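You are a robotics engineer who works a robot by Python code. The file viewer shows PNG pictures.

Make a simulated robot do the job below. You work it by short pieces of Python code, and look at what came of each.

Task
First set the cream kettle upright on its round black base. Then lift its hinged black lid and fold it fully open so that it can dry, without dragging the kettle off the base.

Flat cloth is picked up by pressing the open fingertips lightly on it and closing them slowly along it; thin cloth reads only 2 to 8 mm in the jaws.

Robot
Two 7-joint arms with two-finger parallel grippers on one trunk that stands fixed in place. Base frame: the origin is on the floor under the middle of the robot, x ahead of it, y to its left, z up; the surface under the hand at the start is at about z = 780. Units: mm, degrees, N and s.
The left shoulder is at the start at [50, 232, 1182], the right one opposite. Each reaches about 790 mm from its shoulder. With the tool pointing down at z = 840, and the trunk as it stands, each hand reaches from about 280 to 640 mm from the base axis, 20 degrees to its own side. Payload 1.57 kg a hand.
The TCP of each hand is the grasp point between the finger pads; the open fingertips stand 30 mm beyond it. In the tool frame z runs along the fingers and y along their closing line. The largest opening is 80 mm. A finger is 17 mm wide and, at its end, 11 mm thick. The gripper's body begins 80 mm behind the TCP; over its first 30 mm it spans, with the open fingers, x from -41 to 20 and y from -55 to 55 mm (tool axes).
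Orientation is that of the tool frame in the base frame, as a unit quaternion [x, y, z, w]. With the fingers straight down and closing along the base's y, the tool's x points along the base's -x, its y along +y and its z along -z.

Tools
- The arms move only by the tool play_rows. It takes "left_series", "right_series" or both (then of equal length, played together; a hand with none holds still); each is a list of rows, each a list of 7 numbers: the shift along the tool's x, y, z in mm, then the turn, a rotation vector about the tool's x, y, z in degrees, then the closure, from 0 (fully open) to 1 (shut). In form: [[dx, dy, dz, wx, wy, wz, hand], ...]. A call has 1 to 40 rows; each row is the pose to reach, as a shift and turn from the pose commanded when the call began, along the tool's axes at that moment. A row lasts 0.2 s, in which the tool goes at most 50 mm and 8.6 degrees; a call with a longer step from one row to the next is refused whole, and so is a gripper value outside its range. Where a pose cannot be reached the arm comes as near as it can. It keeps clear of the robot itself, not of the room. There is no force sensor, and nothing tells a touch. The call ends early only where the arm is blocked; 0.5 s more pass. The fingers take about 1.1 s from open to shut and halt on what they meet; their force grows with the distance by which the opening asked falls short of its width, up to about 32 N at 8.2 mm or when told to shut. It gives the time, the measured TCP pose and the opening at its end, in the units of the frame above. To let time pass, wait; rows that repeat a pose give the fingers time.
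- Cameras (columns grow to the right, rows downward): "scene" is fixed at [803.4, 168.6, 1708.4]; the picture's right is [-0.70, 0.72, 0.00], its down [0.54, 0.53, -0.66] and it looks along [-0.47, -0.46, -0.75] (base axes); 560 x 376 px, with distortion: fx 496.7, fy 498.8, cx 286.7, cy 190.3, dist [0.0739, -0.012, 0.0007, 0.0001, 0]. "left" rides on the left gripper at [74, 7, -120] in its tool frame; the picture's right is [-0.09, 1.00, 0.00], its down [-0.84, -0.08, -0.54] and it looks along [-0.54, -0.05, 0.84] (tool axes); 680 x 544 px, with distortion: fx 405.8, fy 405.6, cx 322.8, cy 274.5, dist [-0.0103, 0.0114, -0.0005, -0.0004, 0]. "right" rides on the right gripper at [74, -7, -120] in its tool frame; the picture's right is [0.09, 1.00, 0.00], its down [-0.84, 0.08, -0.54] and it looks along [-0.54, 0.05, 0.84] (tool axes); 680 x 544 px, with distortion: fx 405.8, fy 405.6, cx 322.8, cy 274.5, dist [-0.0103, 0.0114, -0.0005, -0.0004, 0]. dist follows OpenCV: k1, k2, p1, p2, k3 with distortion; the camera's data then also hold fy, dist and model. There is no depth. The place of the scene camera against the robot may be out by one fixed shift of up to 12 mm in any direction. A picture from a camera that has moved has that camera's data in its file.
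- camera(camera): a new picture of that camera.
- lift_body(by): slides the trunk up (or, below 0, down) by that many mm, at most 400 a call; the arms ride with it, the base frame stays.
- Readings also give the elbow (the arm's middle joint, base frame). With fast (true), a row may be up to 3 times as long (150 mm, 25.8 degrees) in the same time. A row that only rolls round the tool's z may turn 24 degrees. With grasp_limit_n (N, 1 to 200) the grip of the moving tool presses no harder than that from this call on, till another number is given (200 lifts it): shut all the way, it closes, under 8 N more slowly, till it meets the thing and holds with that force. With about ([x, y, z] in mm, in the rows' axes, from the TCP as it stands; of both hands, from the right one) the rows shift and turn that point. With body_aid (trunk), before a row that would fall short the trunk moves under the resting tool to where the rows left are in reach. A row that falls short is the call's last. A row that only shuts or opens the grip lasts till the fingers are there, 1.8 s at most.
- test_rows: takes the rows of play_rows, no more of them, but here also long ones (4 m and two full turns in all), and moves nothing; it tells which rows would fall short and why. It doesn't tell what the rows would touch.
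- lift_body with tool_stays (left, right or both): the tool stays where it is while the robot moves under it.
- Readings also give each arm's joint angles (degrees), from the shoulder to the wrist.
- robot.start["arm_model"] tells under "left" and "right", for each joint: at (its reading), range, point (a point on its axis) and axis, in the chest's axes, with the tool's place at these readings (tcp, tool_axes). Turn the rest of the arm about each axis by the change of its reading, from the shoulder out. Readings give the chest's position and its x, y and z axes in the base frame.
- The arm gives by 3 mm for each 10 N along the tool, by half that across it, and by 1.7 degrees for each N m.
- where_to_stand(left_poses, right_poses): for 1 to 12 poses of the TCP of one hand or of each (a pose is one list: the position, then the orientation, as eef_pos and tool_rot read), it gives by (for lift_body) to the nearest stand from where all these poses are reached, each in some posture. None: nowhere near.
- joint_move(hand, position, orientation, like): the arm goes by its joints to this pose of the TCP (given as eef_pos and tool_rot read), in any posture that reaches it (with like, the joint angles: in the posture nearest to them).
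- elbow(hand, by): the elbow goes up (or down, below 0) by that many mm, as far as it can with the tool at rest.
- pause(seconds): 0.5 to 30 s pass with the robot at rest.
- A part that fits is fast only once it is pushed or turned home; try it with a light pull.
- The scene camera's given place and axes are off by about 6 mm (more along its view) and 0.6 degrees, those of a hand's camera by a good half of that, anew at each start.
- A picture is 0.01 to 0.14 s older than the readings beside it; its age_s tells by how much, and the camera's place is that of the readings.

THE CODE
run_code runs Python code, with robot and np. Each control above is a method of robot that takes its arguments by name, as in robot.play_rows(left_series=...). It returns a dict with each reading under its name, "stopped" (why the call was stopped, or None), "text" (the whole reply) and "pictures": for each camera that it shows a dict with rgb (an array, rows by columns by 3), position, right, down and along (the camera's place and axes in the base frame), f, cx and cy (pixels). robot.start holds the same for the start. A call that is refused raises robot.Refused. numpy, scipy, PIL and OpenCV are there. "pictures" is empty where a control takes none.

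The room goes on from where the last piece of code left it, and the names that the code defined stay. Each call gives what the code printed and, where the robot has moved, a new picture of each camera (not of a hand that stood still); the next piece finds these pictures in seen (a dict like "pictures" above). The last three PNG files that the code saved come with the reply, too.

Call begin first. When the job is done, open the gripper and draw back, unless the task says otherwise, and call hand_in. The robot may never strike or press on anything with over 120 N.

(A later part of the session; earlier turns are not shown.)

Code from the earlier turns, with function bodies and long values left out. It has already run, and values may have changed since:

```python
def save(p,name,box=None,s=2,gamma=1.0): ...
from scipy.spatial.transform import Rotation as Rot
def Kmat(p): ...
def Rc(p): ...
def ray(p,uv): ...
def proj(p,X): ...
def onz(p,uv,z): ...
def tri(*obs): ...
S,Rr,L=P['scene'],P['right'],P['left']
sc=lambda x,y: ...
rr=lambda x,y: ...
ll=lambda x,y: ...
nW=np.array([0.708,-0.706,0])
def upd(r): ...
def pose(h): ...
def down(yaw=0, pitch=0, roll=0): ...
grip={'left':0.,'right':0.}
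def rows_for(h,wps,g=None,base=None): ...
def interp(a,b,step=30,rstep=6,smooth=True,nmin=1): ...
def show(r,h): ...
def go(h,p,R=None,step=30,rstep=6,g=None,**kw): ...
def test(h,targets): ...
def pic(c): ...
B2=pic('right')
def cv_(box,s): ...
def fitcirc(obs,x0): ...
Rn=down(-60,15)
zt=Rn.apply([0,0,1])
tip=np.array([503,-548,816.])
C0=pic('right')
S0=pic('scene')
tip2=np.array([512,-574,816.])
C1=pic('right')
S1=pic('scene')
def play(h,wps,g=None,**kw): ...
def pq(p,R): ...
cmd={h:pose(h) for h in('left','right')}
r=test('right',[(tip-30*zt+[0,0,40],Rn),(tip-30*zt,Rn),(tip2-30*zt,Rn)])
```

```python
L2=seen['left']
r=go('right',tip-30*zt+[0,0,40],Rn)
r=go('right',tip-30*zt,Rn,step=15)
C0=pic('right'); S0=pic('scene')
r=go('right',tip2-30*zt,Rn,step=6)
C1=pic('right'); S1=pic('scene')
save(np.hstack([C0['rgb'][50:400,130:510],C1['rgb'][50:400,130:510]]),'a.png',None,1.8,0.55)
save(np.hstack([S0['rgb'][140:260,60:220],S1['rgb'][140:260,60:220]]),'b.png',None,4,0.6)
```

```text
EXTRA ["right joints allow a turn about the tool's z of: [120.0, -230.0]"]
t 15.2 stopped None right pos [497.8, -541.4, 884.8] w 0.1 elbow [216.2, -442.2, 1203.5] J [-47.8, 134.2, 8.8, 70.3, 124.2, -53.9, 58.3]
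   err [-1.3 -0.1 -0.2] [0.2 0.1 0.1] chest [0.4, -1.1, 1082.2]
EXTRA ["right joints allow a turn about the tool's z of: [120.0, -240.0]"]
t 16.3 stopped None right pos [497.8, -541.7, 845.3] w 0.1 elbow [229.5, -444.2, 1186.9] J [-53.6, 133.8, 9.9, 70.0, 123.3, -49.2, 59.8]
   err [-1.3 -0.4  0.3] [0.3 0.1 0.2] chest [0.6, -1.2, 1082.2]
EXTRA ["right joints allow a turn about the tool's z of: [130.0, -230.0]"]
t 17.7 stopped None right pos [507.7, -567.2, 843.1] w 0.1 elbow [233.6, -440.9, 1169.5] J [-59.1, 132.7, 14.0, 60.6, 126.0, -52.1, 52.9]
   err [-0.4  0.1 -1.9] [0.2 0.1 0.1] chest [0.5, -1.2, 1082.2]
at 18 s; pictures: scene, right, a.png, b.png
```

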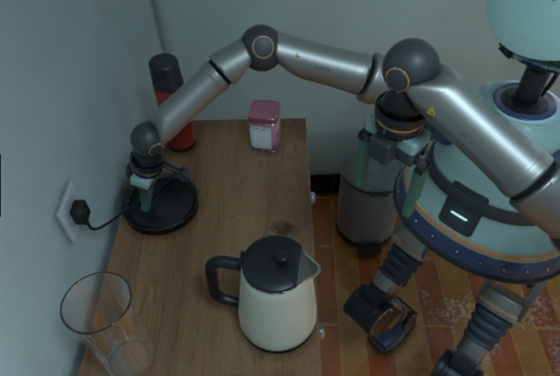

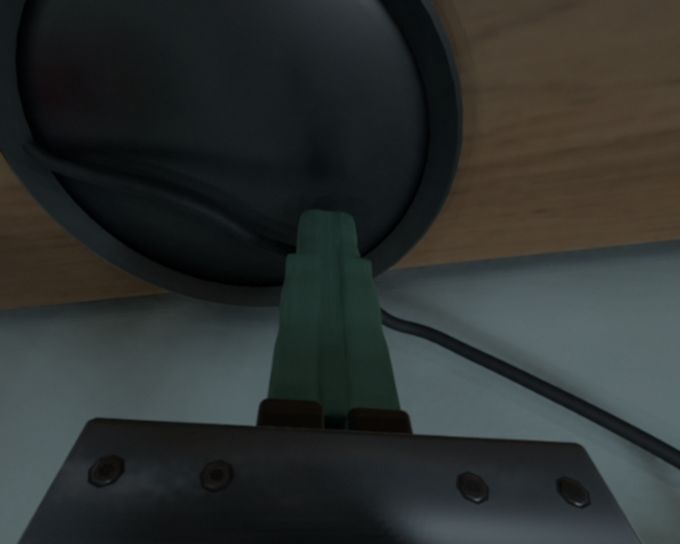

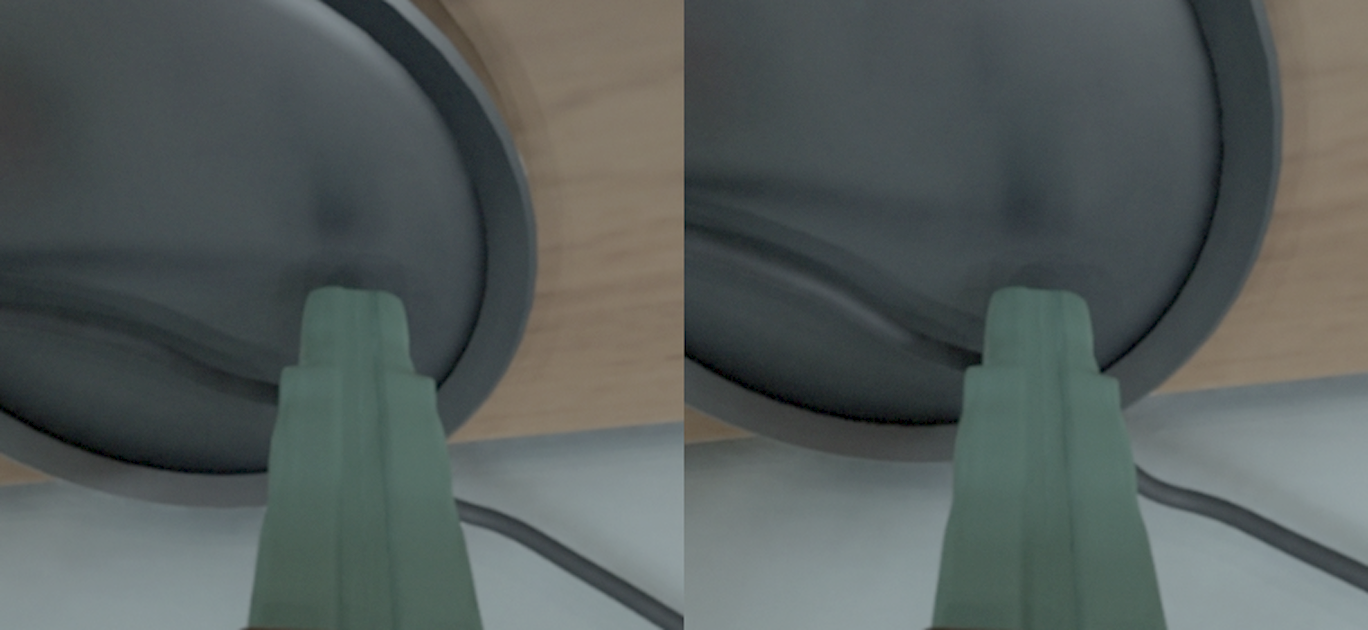

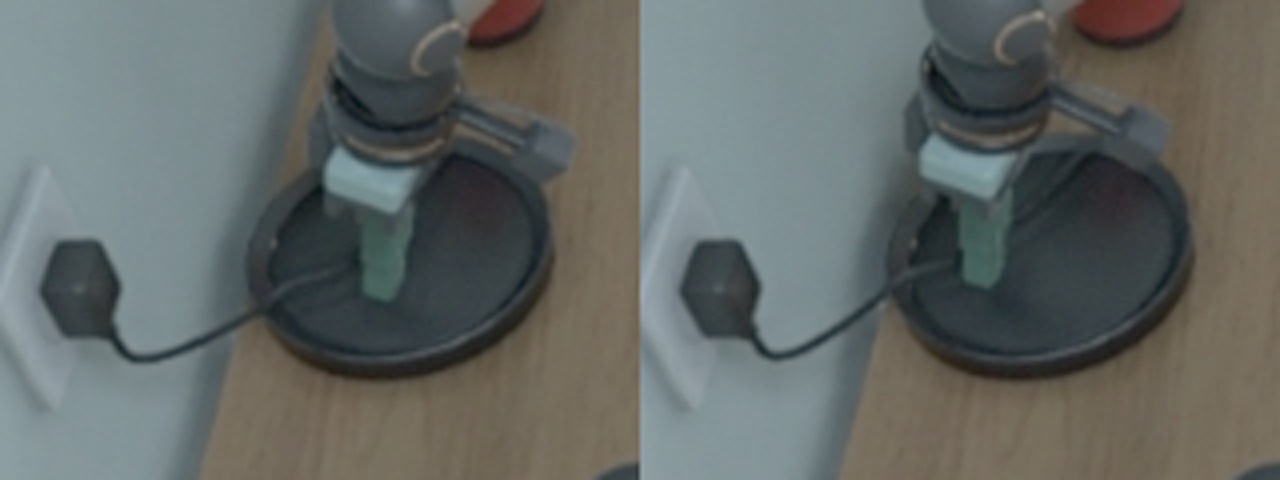

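```python
r=go('right',tip-30*zt,Rn,step=10)
r=go('right',(430,-520,930),down(-60,15),g=0.0)
robot.pause(seconds=1)
B4=pic('right'); S2=pic('scene')
save(np.hstack([B2['rgb'][20:400,150:680],B4['rgb'][20:400,150:680]]),'a.png',None,1.5,0.55)
save(np.hstack([S['rgb'][140:260,60:220],S2['rgb'][140:260,60:220]]),'b.png',None,4,0.6)
```

```text
EXTRA ["right joints allow a turn about the tool's z of: [120.0, -240.0]"]
t 18.8 stopped None right pos [498.4, -541.6, 845.1] w 0.1 elbow [229.1, -442.8, 1186.8] J [-53.9, 133.5, 10.6, 69.8, 122.6, -49.4, 60.0]
   err [-0.7 -0.3  0.1] [0.2 0.1 0.1] chest [0.5, -1.1, 1082.2]
EXTRA ["right joints allow a turn about the tool's z of: [110.0, -240.0]"]
t 20.3 stopped None right pos [429.8, -520.7, 930.3] w 71.3 elbow [142.1, -458.1, 1248.6] J [-22.9, 130.5, -3.2, 91.9, 115.6, -56.6, 66.9]
   err [-0.2 -0.7  0.3] [ 0.3 -0.   0. ] chest [0.6, -1.2, 1082.2]
at 21 s; pictures: scene, right, a.png, b.png
```

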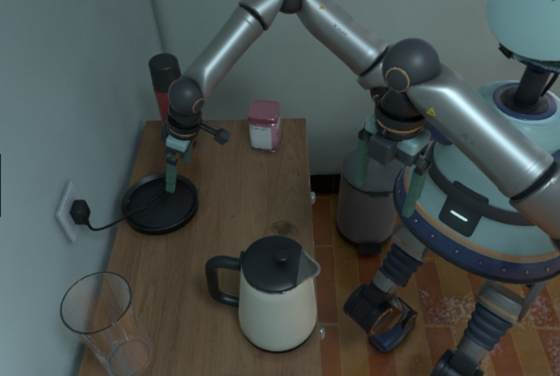

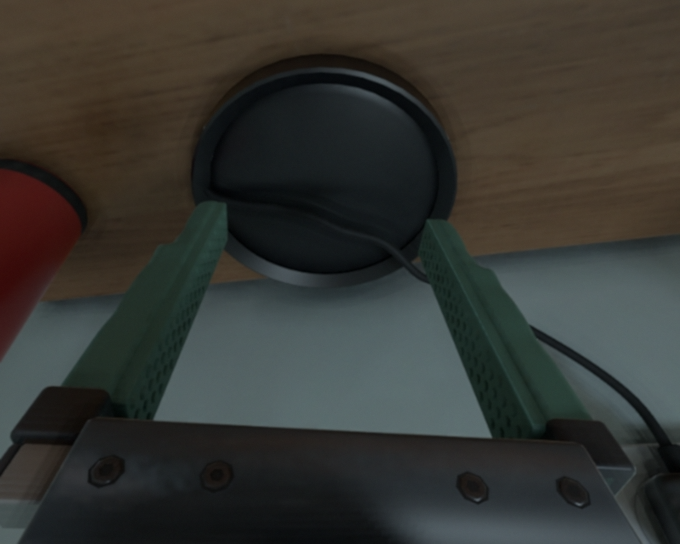

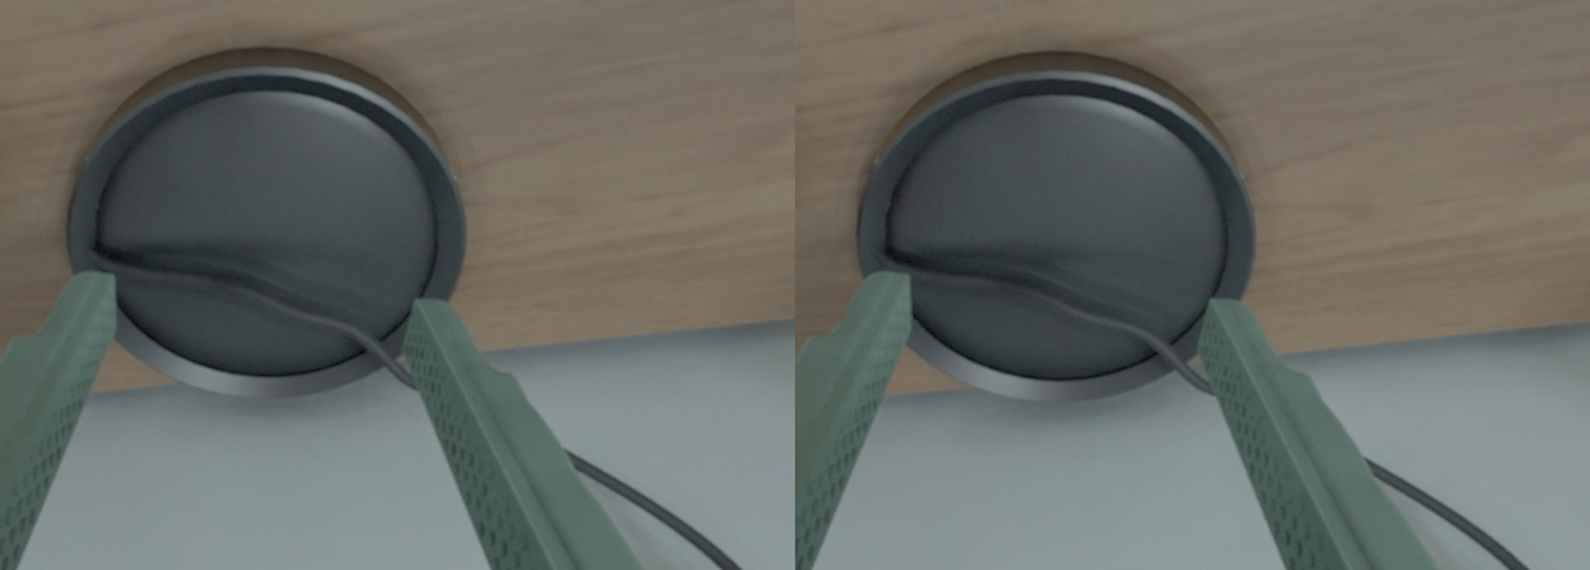

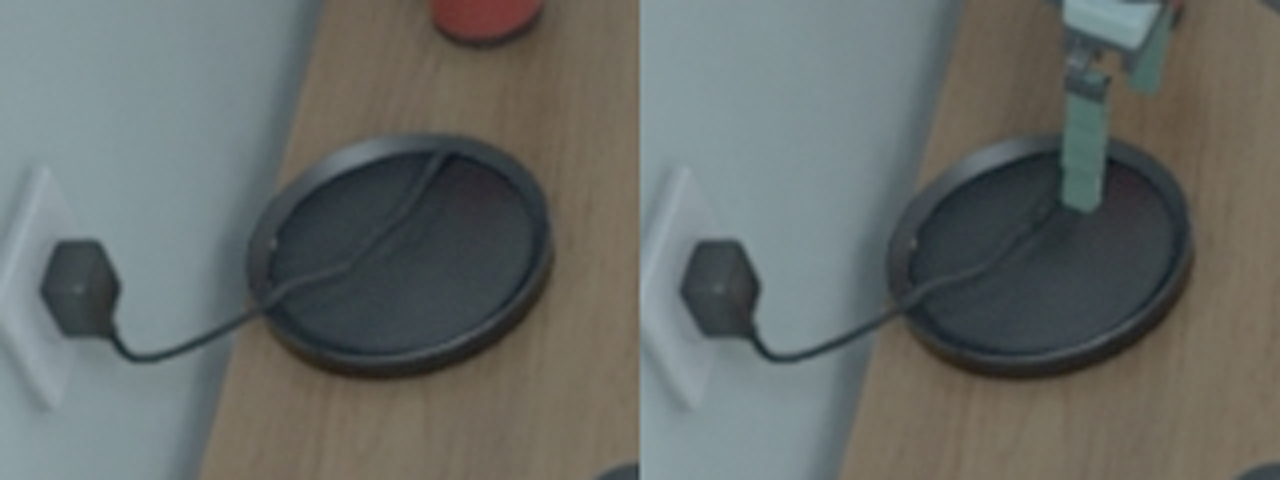

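```python
def lean(R,dirv,ang):
    # tilt so that down-pointing fingers swing toward dirv
    ax=np.cross([0,0,-1.],dirv); ax=ax/np.linalg.norm(ax)
    return Rot.from_rotvec(np.radians(ang)*ax)*R
Rp=lean(down(20),nW,14); zt=Rp.apply([0,0,1]); print(zt*100)
cp=np.array([493,-575.5,821.])
r=test('right',[(cp-20*zt-60*zt,Rp),(cp-20*zt,Rp)])
if 'every row' in r['text']:
    r=go('right',cp-80*zt,Rp,g=0.55)
    C0=pic('right')
    r=go('right',cp-20*zt,Rp,step=15)
    C1=pic('right')
    save(np.hstack([C0['rgb'][50:400,130:510],C1['rgb'][50:400,130:510]]),'a.png',None,1.8,0.55)
```

```text
[ 17.1 -17.1 -97. ]
8 every row is in reach
EXTRA ["right joints allow a turn about the tool's z of: [220.0, -150.0]"]
t 25.3 stopped None right pos [478.7, -562.4, 897.5] w 36.0 elbow [176.2, -479.8, 1184.7] J [-43.4, 122.1, 17.3, 72.3, 112.8, -59.9, -22.4]
   err [-0.6 -0.6 -1.1] [-0.1  0.1  0.1] chest [1.0, 0.5, 1081.7]
EXTRA ["right joints allow a turn about the tool's z of: [220.0, -150.0]"]
t 26.8 stopped None right pos [489.0, -573.7, 838.1] w 36.0 elbow [197.5, -474.6, 1155.5] J [-56.7, 123.0, 21.1, 66.3, 115.4, -52.7, -24.8]
   err [-0.6 -1.6 -2.3] [-0.   0.1 -0.1] chest [1.0, 0.5, 1081.7]
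at 27 s; pictures: scene, right, a.png
```

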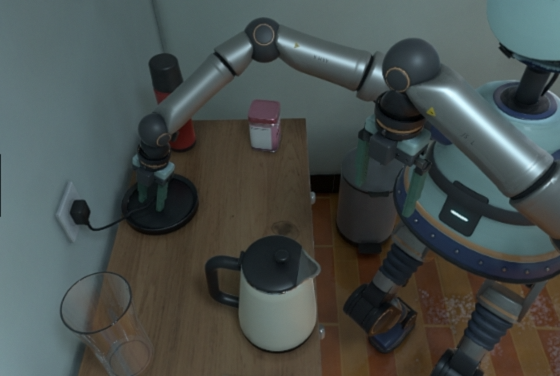

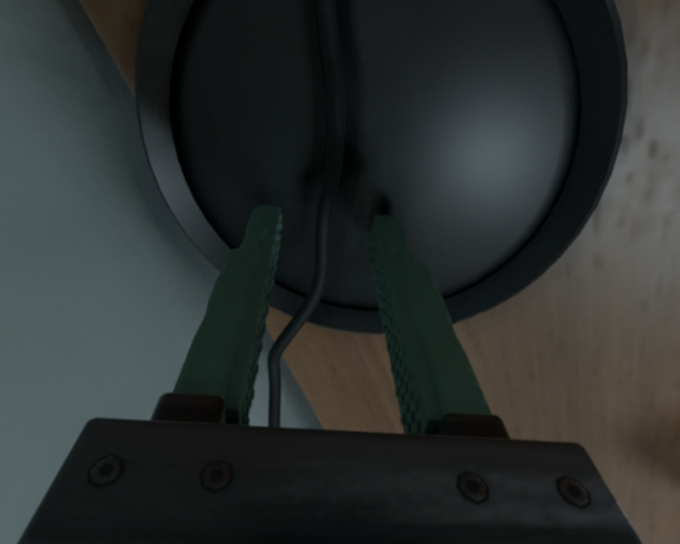

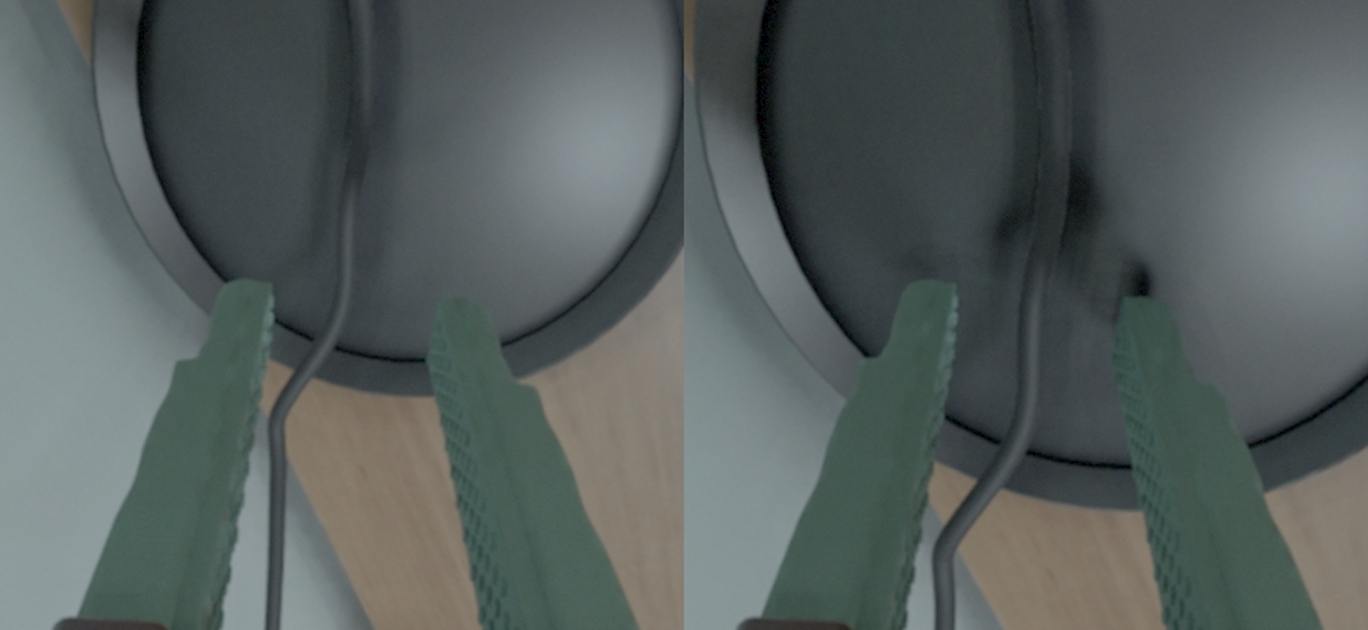

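```python
def setgrip(h,g,n=1,**kw):
    return play(h,[cmd[h]]*n,g,**kw)
r=setgrip('right',1.0,2,grasp_limit_n=8)
r=upd(robot.pause(seconds=0.7)); print(r['right_gripper_width'])
C1=pic('right'); save(C1,'a.png',(130,50,510,400),3,0.55)
```

```text
EXTRA ["right joints allow a turn about the tool's z of: [220.0, -150.0]"]
t 29.7 stopped None right pos [489.0, -573.7, 838.1] w 5.6 elbow [197.5, -474.6, 1155.5] J [-56.7, 123.0, 21.1, 66.3, 115.4, -52.7, -24.8]
   err [-0.6 -1.6 -2.3] [-0.1  0.1  0.1] chest [1.0, 0.5, 1081.7]
5.6
at 30 s; pictures: scene, right, a.png
```

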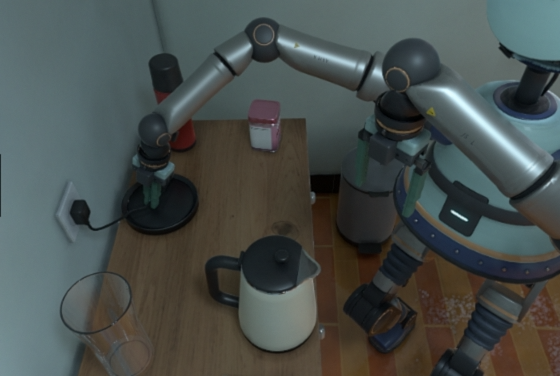

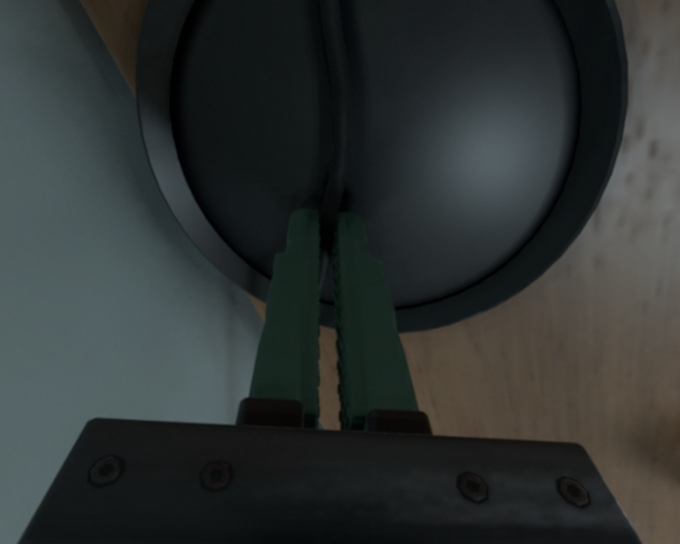

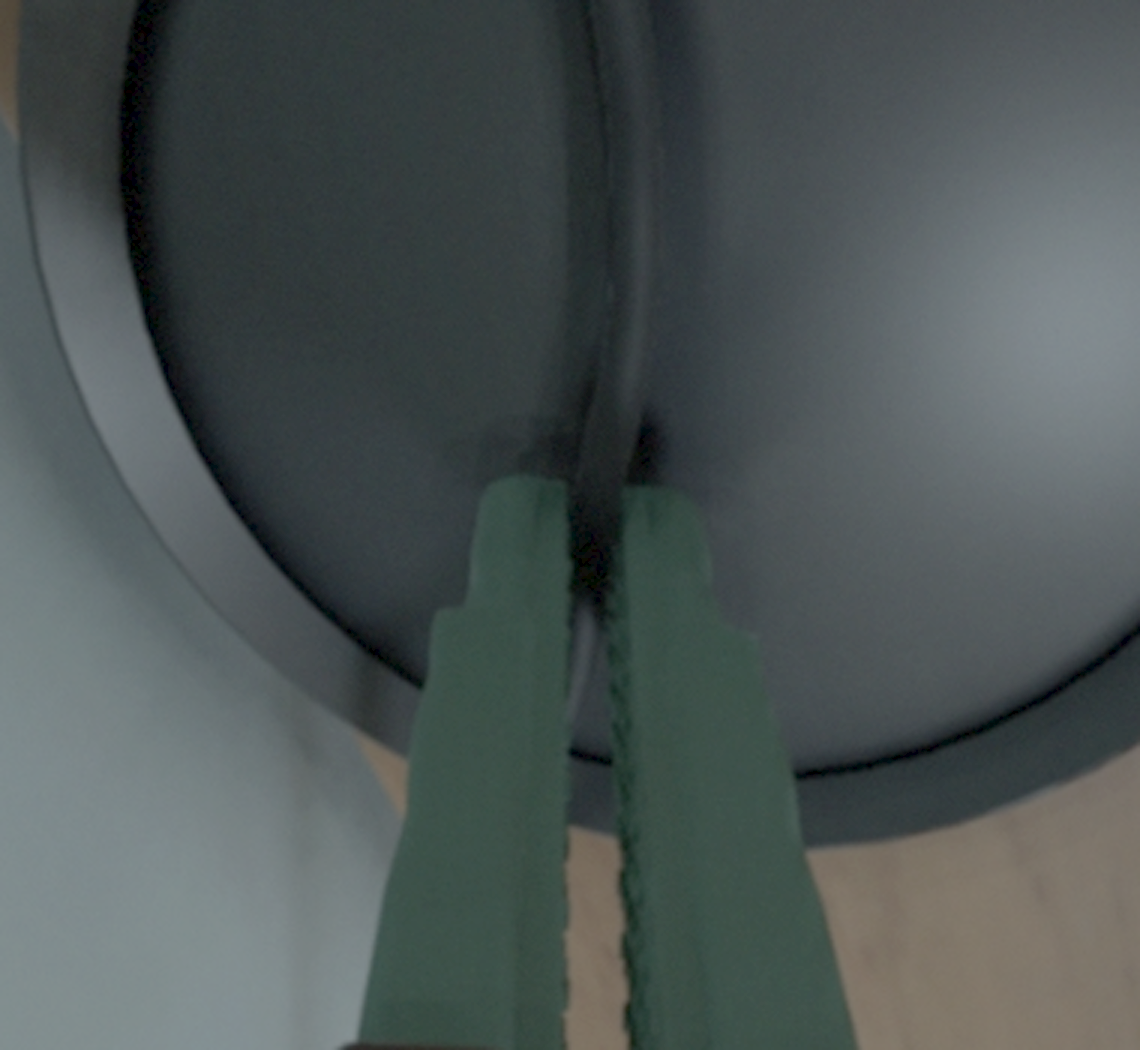

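```python
r=setgrip('right',0.55,1,grasp_limit_n=200)
r=go('right',cp-120*zt,Rp)
r=go('right',(470,-470,930),down(-30,25),g=0.0)
D1=pic('right'); save(D1,'a.png',None,2,0.55)
r=go('right',(520,-440,900),down(-55,40))
D2=pic('right'); save(D2,'b.png',None,2,0.55)
```

```text
EXTRA ["right joints allow a turn about the tool's z of: [220.0, -150.0]"]
t 31.2 stopped None right pos [489.0, -573.7, 838.1] w 35.5 elbow [197.5, -474.6, 1155.5] J [-56.7, 123.0, 21.1, 66.3, 115.4, -52.7, -24.8]
   err [-0.6 -1.6 -2.3] [-0.1  0.1  0.1] chest [1.0, 0.5, 1081.7]
EXTRA ["right joints allow a turn about the tool's z of: [210.0, -150.0]"]
t 32.7 stopped None right pos [472.5, -555.6, 937.4] w 35.5 elbow [158.5, -476.3, 1201.2] J [-35.3, 122.6, 14.9, 74.9, 112.9, -64.8, -21.7]
   err [ 0.1 -0.6 -0. ] [-0.1  0.1  0.1] chest [0.1, -0.9, 1081.4]
EXTRA ["right joints allow a turn about the tool's z of: [130.0, -230.0]"]
t 35.3 stopped None right pos [469.9, -469.5, 928.8] w 80.2 elbow [137.9, -461.1, 1241.1] J [-22.3, 128.4, 1.8, 102.1, 100.2, -45.5, 55.9]
   err [-0.1  0.5 -1.2] [ 0.1  0.2 -0. ] chest [0.2, -0.7, 1081.5]
EXTRA ["right joints allow a turn about the tool's z of: [70.0, -280.0]"]
t 37.2 stopped None right pos [519.0, -440.9, 899.2] w 80.2 elbow [225.3, -427.1, 1217.5] J [-47.3, 136.9, 22.3, 99.6, 72.0, -59.8, 110.6]
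   err [-1.  -0.9 -0.8] [ 0.   0.  -0.1] chest [-0.8, 0.2, 1081.4]
at 37 s; pictures: scene, right, a.png, b.png
```

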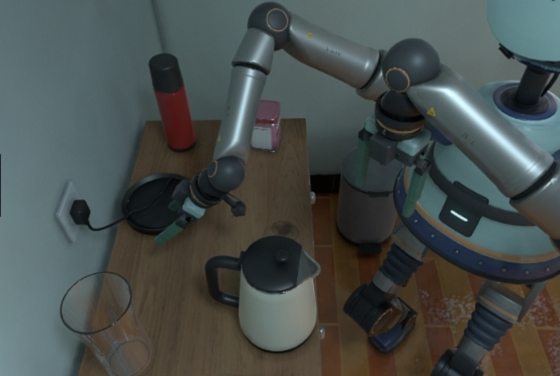

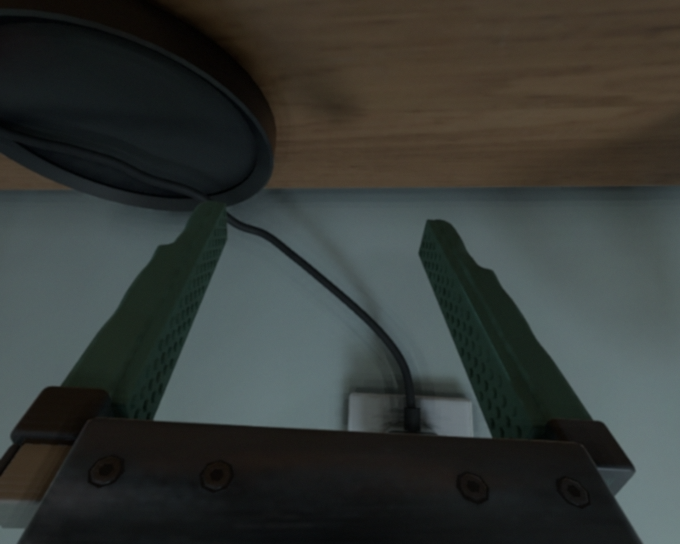

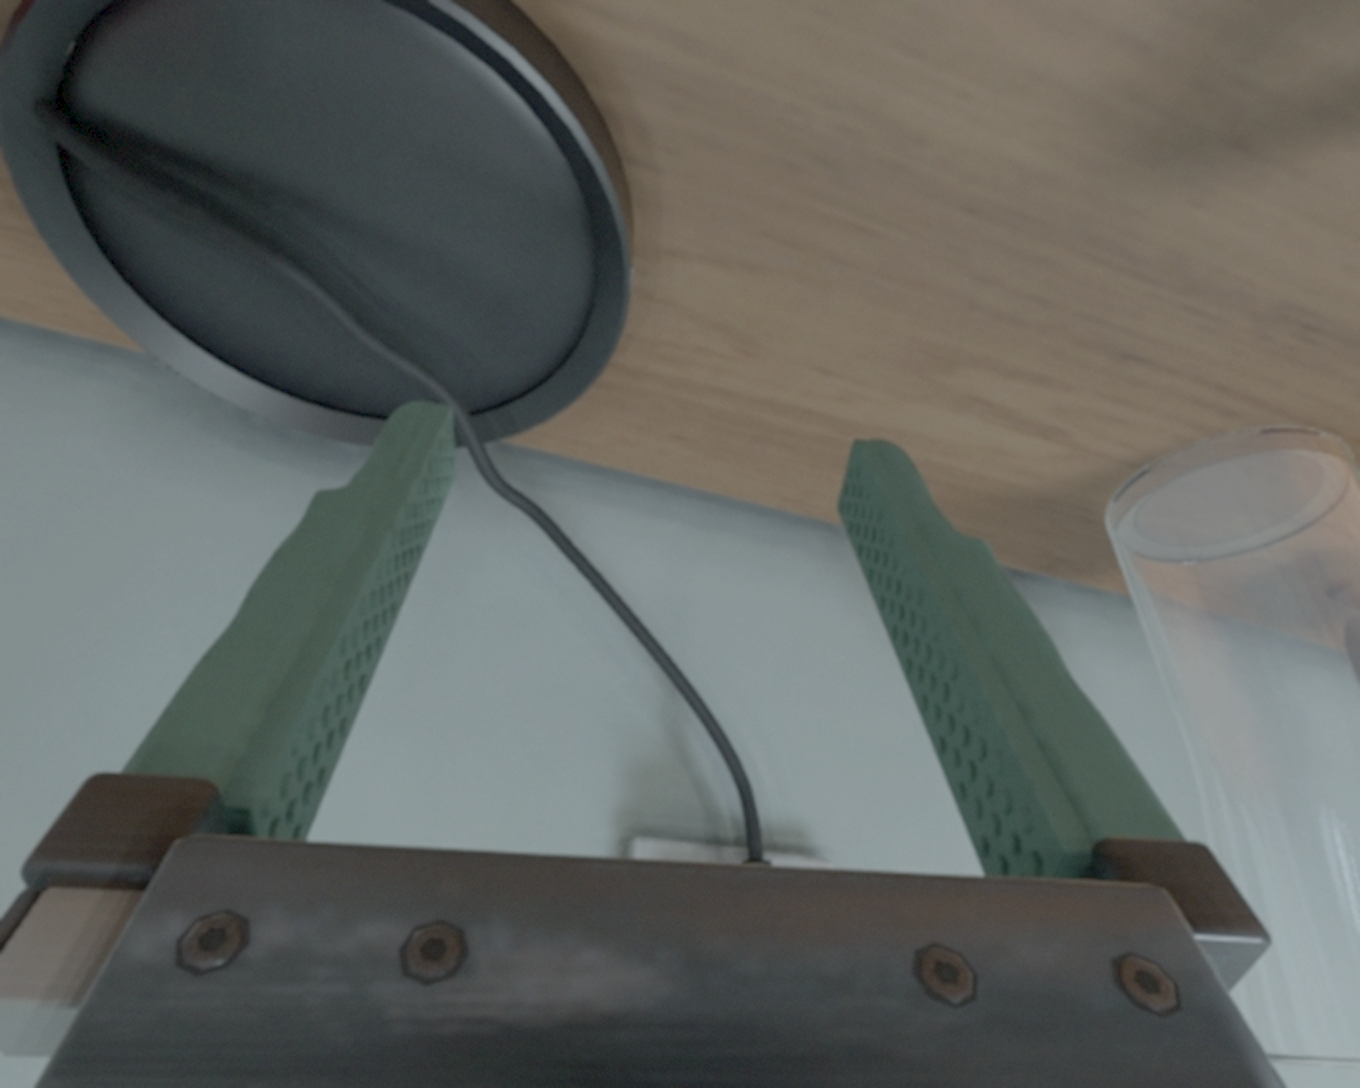

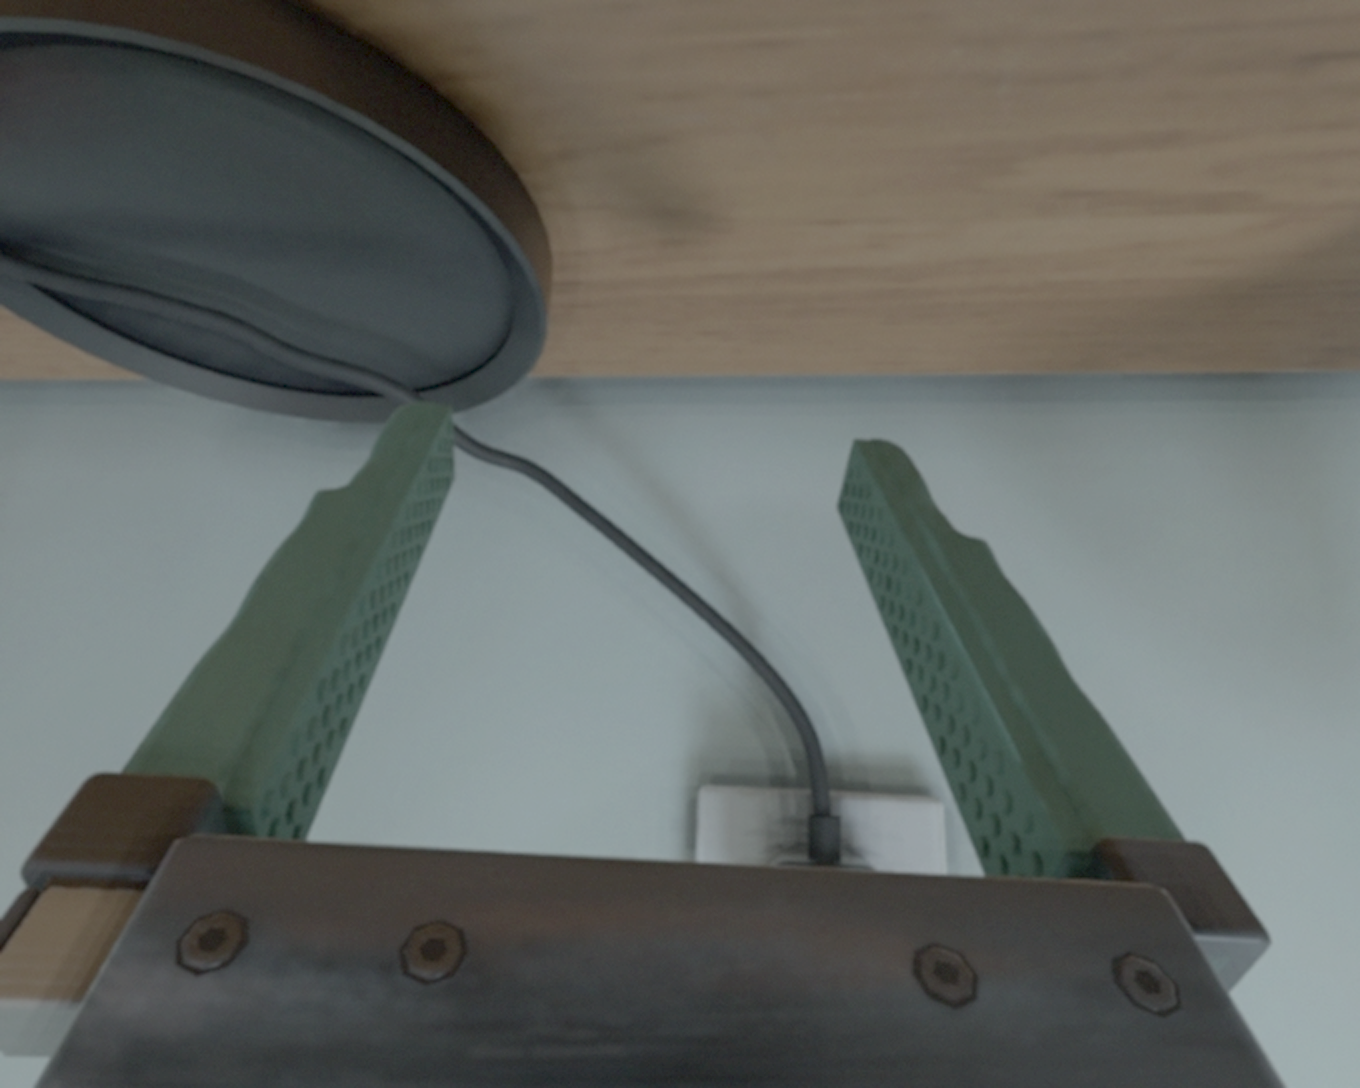

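```python
f3=cv_((0,0),2); f4=cv_((60,140),4)
d2=[f3(*q) for q in [(20,268),(110,294),(220,325),(290,356),(370,380),(420,402),(480,451),(525,467),(600,522),(680,590),(750,655),(800,720),(818,770),(823,815)]]
scn=[f4(*q) for q in [(447,152),(425,188),(385,228),(345,268),(285,287),(262,305),(220,330),(180,350),(145,360),(125,352),(113,330)]]
dense=lambda c,n=20:np.concatenate([np.linspace(c[i],c[i+1],n) for i in range(len(c)-1)])
d1=dense([f3(*q) for q in [(45,108),(80,145),(170,195),(290,268),(370,340),(430,385),(465,425),(495,482),(530,508),(600,585),(680,680),(730,755),(748,810),(755,858)]])
pts=[]
for u in d2:
    a=min(((tri((D2,u),(D1,tuple(v)))) for v in d1),key=lambda t:t[1][0])
    b=min(((tri((D2,u),(S,tuple(v)))) for v in dense(scn)),key=lambda t:t[1][0]); print(a,b); pts.append(a[0])
pts=np.array([[401,-620,798]]+list(pts))
print(np.linalg.norm(np.diff(pts,axis=0),axis=1).sum(),np.linalg.norm(pts[-1]-pts[0]))
```

```text
(array([ 415.9, -610.2,  805.5]), [0.0, 0.0]) (array([ 416. , -608.1,  806.7]), [0.1, 0.1])
(array([ 437.8, -594.1,  811.7]), [0.2, 0.2]) (array([ 438.1, -593.8,  811.9]), [0.2, 0.2])
(array([ 465.3, -580.6,  816. ]), [0.2, 0.2]) (array([ 465.6, -584.9,  814.2]), [0.3, 0.3])
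(array([ 484.6, -573.7,  821.7]), [0.1, 0.1]) (array([ 484.5, -574.9,  821.2]), [0.3, 0.3])
(array([ 507.3, -567.9,  823.1]), [0.0, 0.0]) (array([ 507.6, -568.4,  822.7]), [0.1, 0.1])
(array([ 523.9, -567.4,  824.5]), [0.2, 0.2]) (array([ 528.2, -579.1,  818.8]), [0.1, 0.1])
(array([ 546.6, -566.7,  834.8]), [0.0, 0.0]) (array([ 548.9, -571.7,  832.5]), [0.0, 0.0])
(array([ 561.8, -562.4,  837.2]), [0.0, 0.0]) (array([ 565.7, -569.7,  833.8]), [0.0, 0.0])
(array([ 585.5, -549.5,  853.7]), [0.2, 0.2]) (array([ 590.2, -556.3,  851.1]), [0.0, 0.0])
(array([ 609.3, -533.4,  875.9]), [0.4, 0.4]) (array([ 634.4, -563.1,  865.6]), [0.0, 0.0])
(array([ 631.5, -522.1,  895.4]), [0.1, 0.1]) (array([ 637.1, -528.7,  894.4]), [0.9, 0.9])
(array([ 647.5, -514.4,  915.3]), [0.0, 0.0]) (array([ 641.5, -509.9,  916.6]), [0.7, 0.7])
(array([ 653.6, -511.9,  931. ]), [0.1, 0.1]) (array([ 627.3, -490.2,  932.5]), [0.0, 0.0])
(array([ 652.6, -509.6,  944.3]), [0.7, 0.7]) (array([ 613.5, -477.1,  944.7]), [0.0, 0.0])
337.30764537538636 311.2967879561446
at 37 s; pictures: none, as the robot has not moved
```

```python
def play(h,wps,g=None,**kw):
    for i in range(0,len(wps),40):
        w=wps[i:i+40]
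        rows=rows_for(h,w,g)
        r=upd(robot.play_rows(**{h+'_series':rows},**kw))
        grip[h]=rows[-1][6]
        cmd[h]=(np.array(w[-1][0],float),w[-1][1])
        extra=[l for l in r['text'].split('\n') if not l.startswith(('time','left_','right_','trunk travel','chest')) and 'allow a turn' not in l]
        if extra: print('EXTRA',extra)
        if r['stopped'] or any('short' in l or 'reach' in l for l in extra):
            show(r,h); cmd[h]=pose(h); raise RuntimeError('fell short / stopped')
    show(r,h); return r
T=[((470,-470,1030),down(-40,20)),((400,-390,1040),down(33,25))]
r=test('right',T)
if 'every row' in r['text']:
    for t in T: go('right',*t)
    K1=pic('right'); save(K1,'a.png',None,2,0.6)
```

```text
10 every row is in reach
t 38.9 stopped None right pos [469.6, -469.8, 1031.5] w 80.2 elbow [133.1, -476.3, 1224.8] J [-23.7, 122.7, 25.7, 90.1, 103.4, -76.6, 55.8]
   err [-0.4  0.2  1.5] [ 0.3 -0.1 -0.1] chest [-0.8, 0.4, 1081.3]
t 42.6 stopped None right pos [399.8, -390.8, 1039.8] w 80.2 elbow [70.2, -523.6, 1128.3] J [-5.4, 97.8, 28.9, 107.4, 109.8, -85.1, -9.9]
   err [-0.2 -0.8 -0.2] [0.2 0.1 0. ] chest [-0.7, 0.4, 1081.3]
at 43 s; pictures: scene, right, a.png
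```

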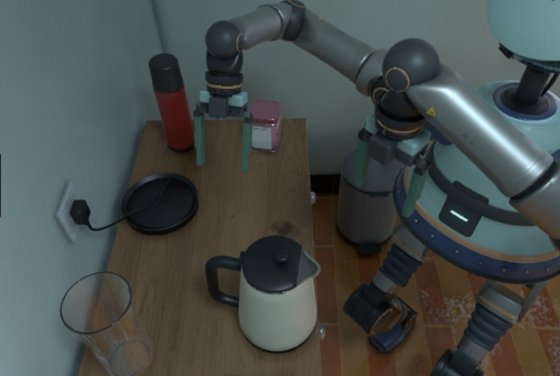

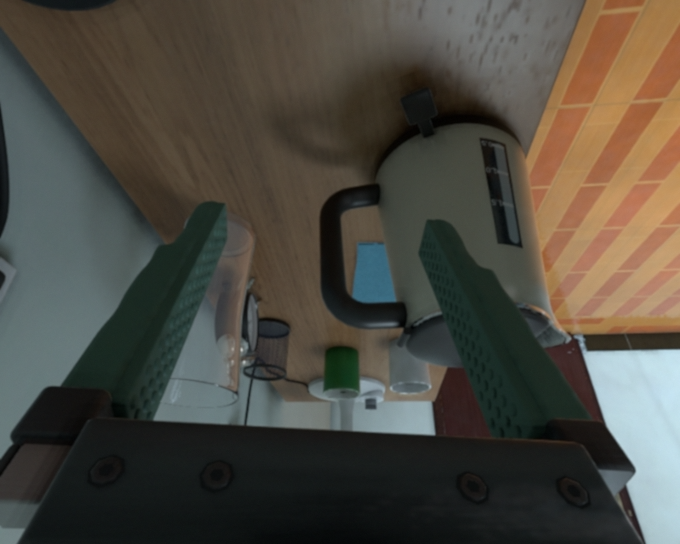

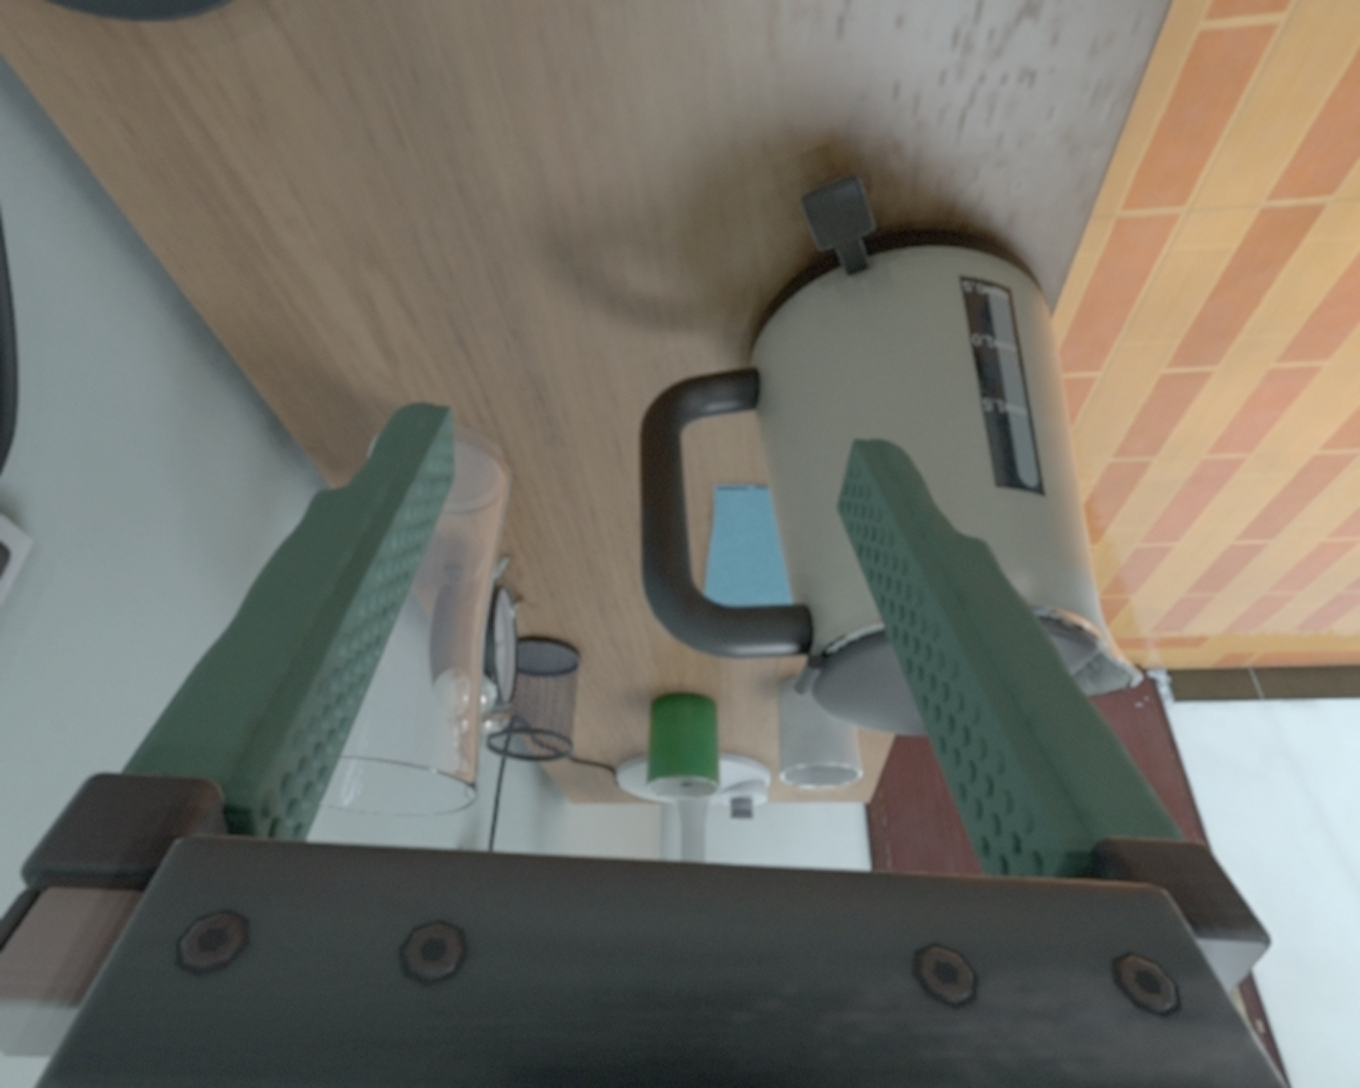

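```python
T=[((400,60,1120),down(-60,10))]
r=test('left',T)
if 'every row' in r['text']:
    for t in T: go('left',*t)
    K2=pic('left'); save(K2,'a.png',None,2,0.6)
T=[((470,-330,1100),down(33,0)),((530,-200,1100),down(33,-12))]
r=test('right',T)
if 'every row' in r['text']:
    for t in T: go('right',*t)
    K3=pic('right'); save(K3,'b.png',None,2,0.6)
```

```text
6 every row is in reach
t 45.7 stopped None left pos [399.2, 62.1, 1119.2] w 80.1 elbow [288.5, 339.5, 1210.3] J [117.5, 25.1, -78.0, 90.9, 114.8, -102.0, 13.2]
   err [-0.8  2.1 -0.8] [-0.2  0.   0. ] chest [-0.3, -0.3, 1080.3]
6 right hand would fall short: row 5, 6 (row 5: joint 2, 6 at its end (1 is at the shoulder); short by 28.0 mm and 2.0 degrees; another posture of the arm reaches the last pose; with body_aid the robot looks for a place from which the rows are in reach)
at 46 s; pictures: scene, left, a.png
```

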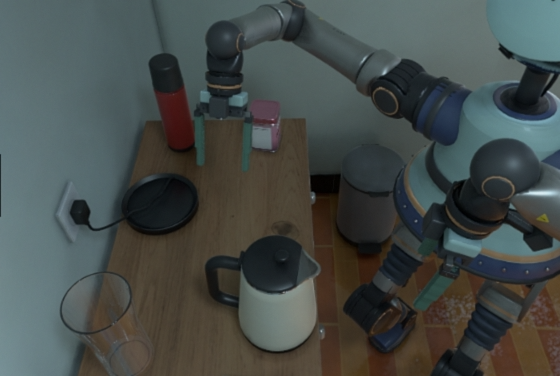

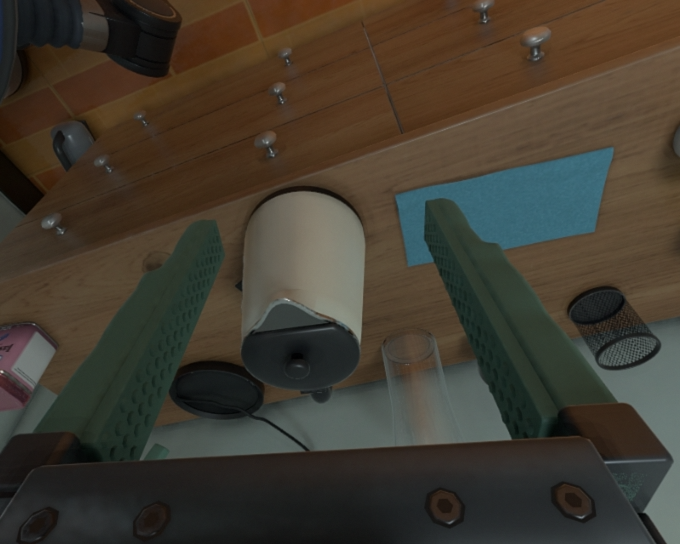

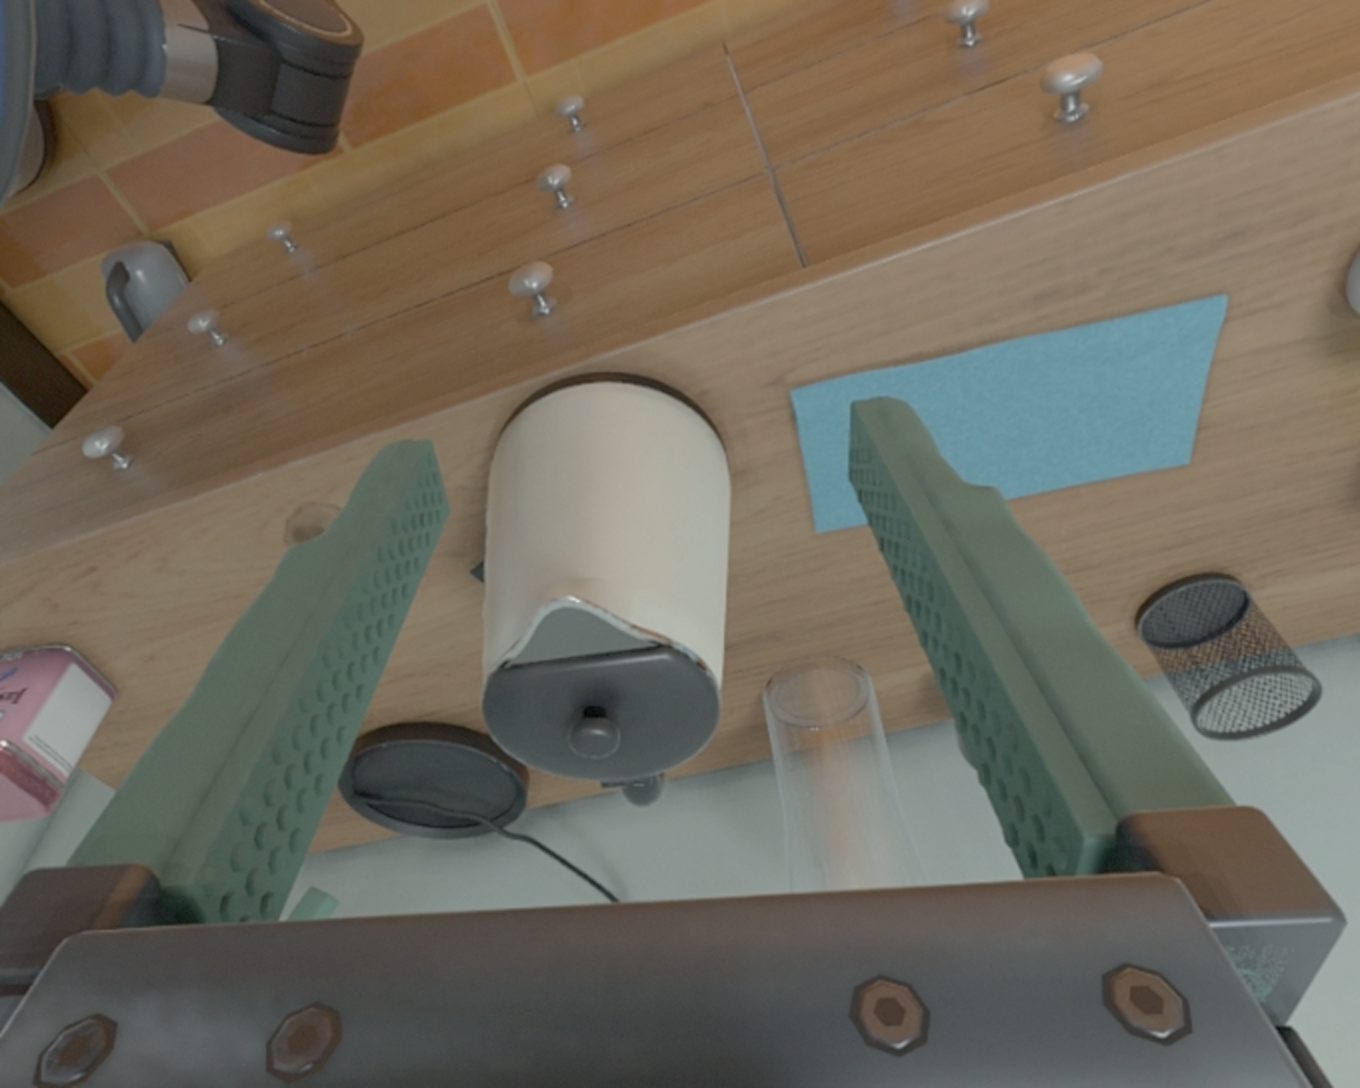

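```python
T=[((450,-330,1080),down(10,10)),((490,-250,1080),down(33,0))]
r=test('right',T)
if 'every row' in r['text']:
    for t in T: go('right',*t)
    K3=pic('right'); save(K3,'a.png',None,2,0.6)
T=[((515,-225,1070),down(-54,0))]
r=test('right',T)
if 'every row' in r['text']:
    for t in T: go('right',*t)
    K4=pic('right'); save(K4,'b.png',None,2,0.6)
```

```text
6 every row is in reach
t 47.3 stopped None right pos [450.3, -329.6, 1081.2] w 80.2 elbow [151.5, -438.7, 1268.6] J [-23.3, 133.4, 33.9, 91.9, 127.0, -81.7, 14.4]
   err [0.3 0.4 1.2] [ 0.2  0.1 -0.2] chest [-0.2, -0.3, 1080.2]
t 48.9 stopped None right pos [490.7, -247.6, 1079.3] w 80.2 elbow [239.1, -380.0, 1250.9] J [-45.4, 146.7, 55.6, 73.5, 126.4, -95.0, -2.2]
   err [ 0.7  2.4 -0.7] [ 0.3  0.2 -0.3] chest [-0.4, -0.8, 1081.6]
8 right hand would fall short: row 8 (row 8: joint 1, 2 at its end (1 is at the shoulder); short by 7.0 mm and 10.0 degrees; another posture of the arm reaches the last pose; with body_aid the robot looks for a place from which the rows are in reach)
at 49 s; pictures: scene, right, a.png
```

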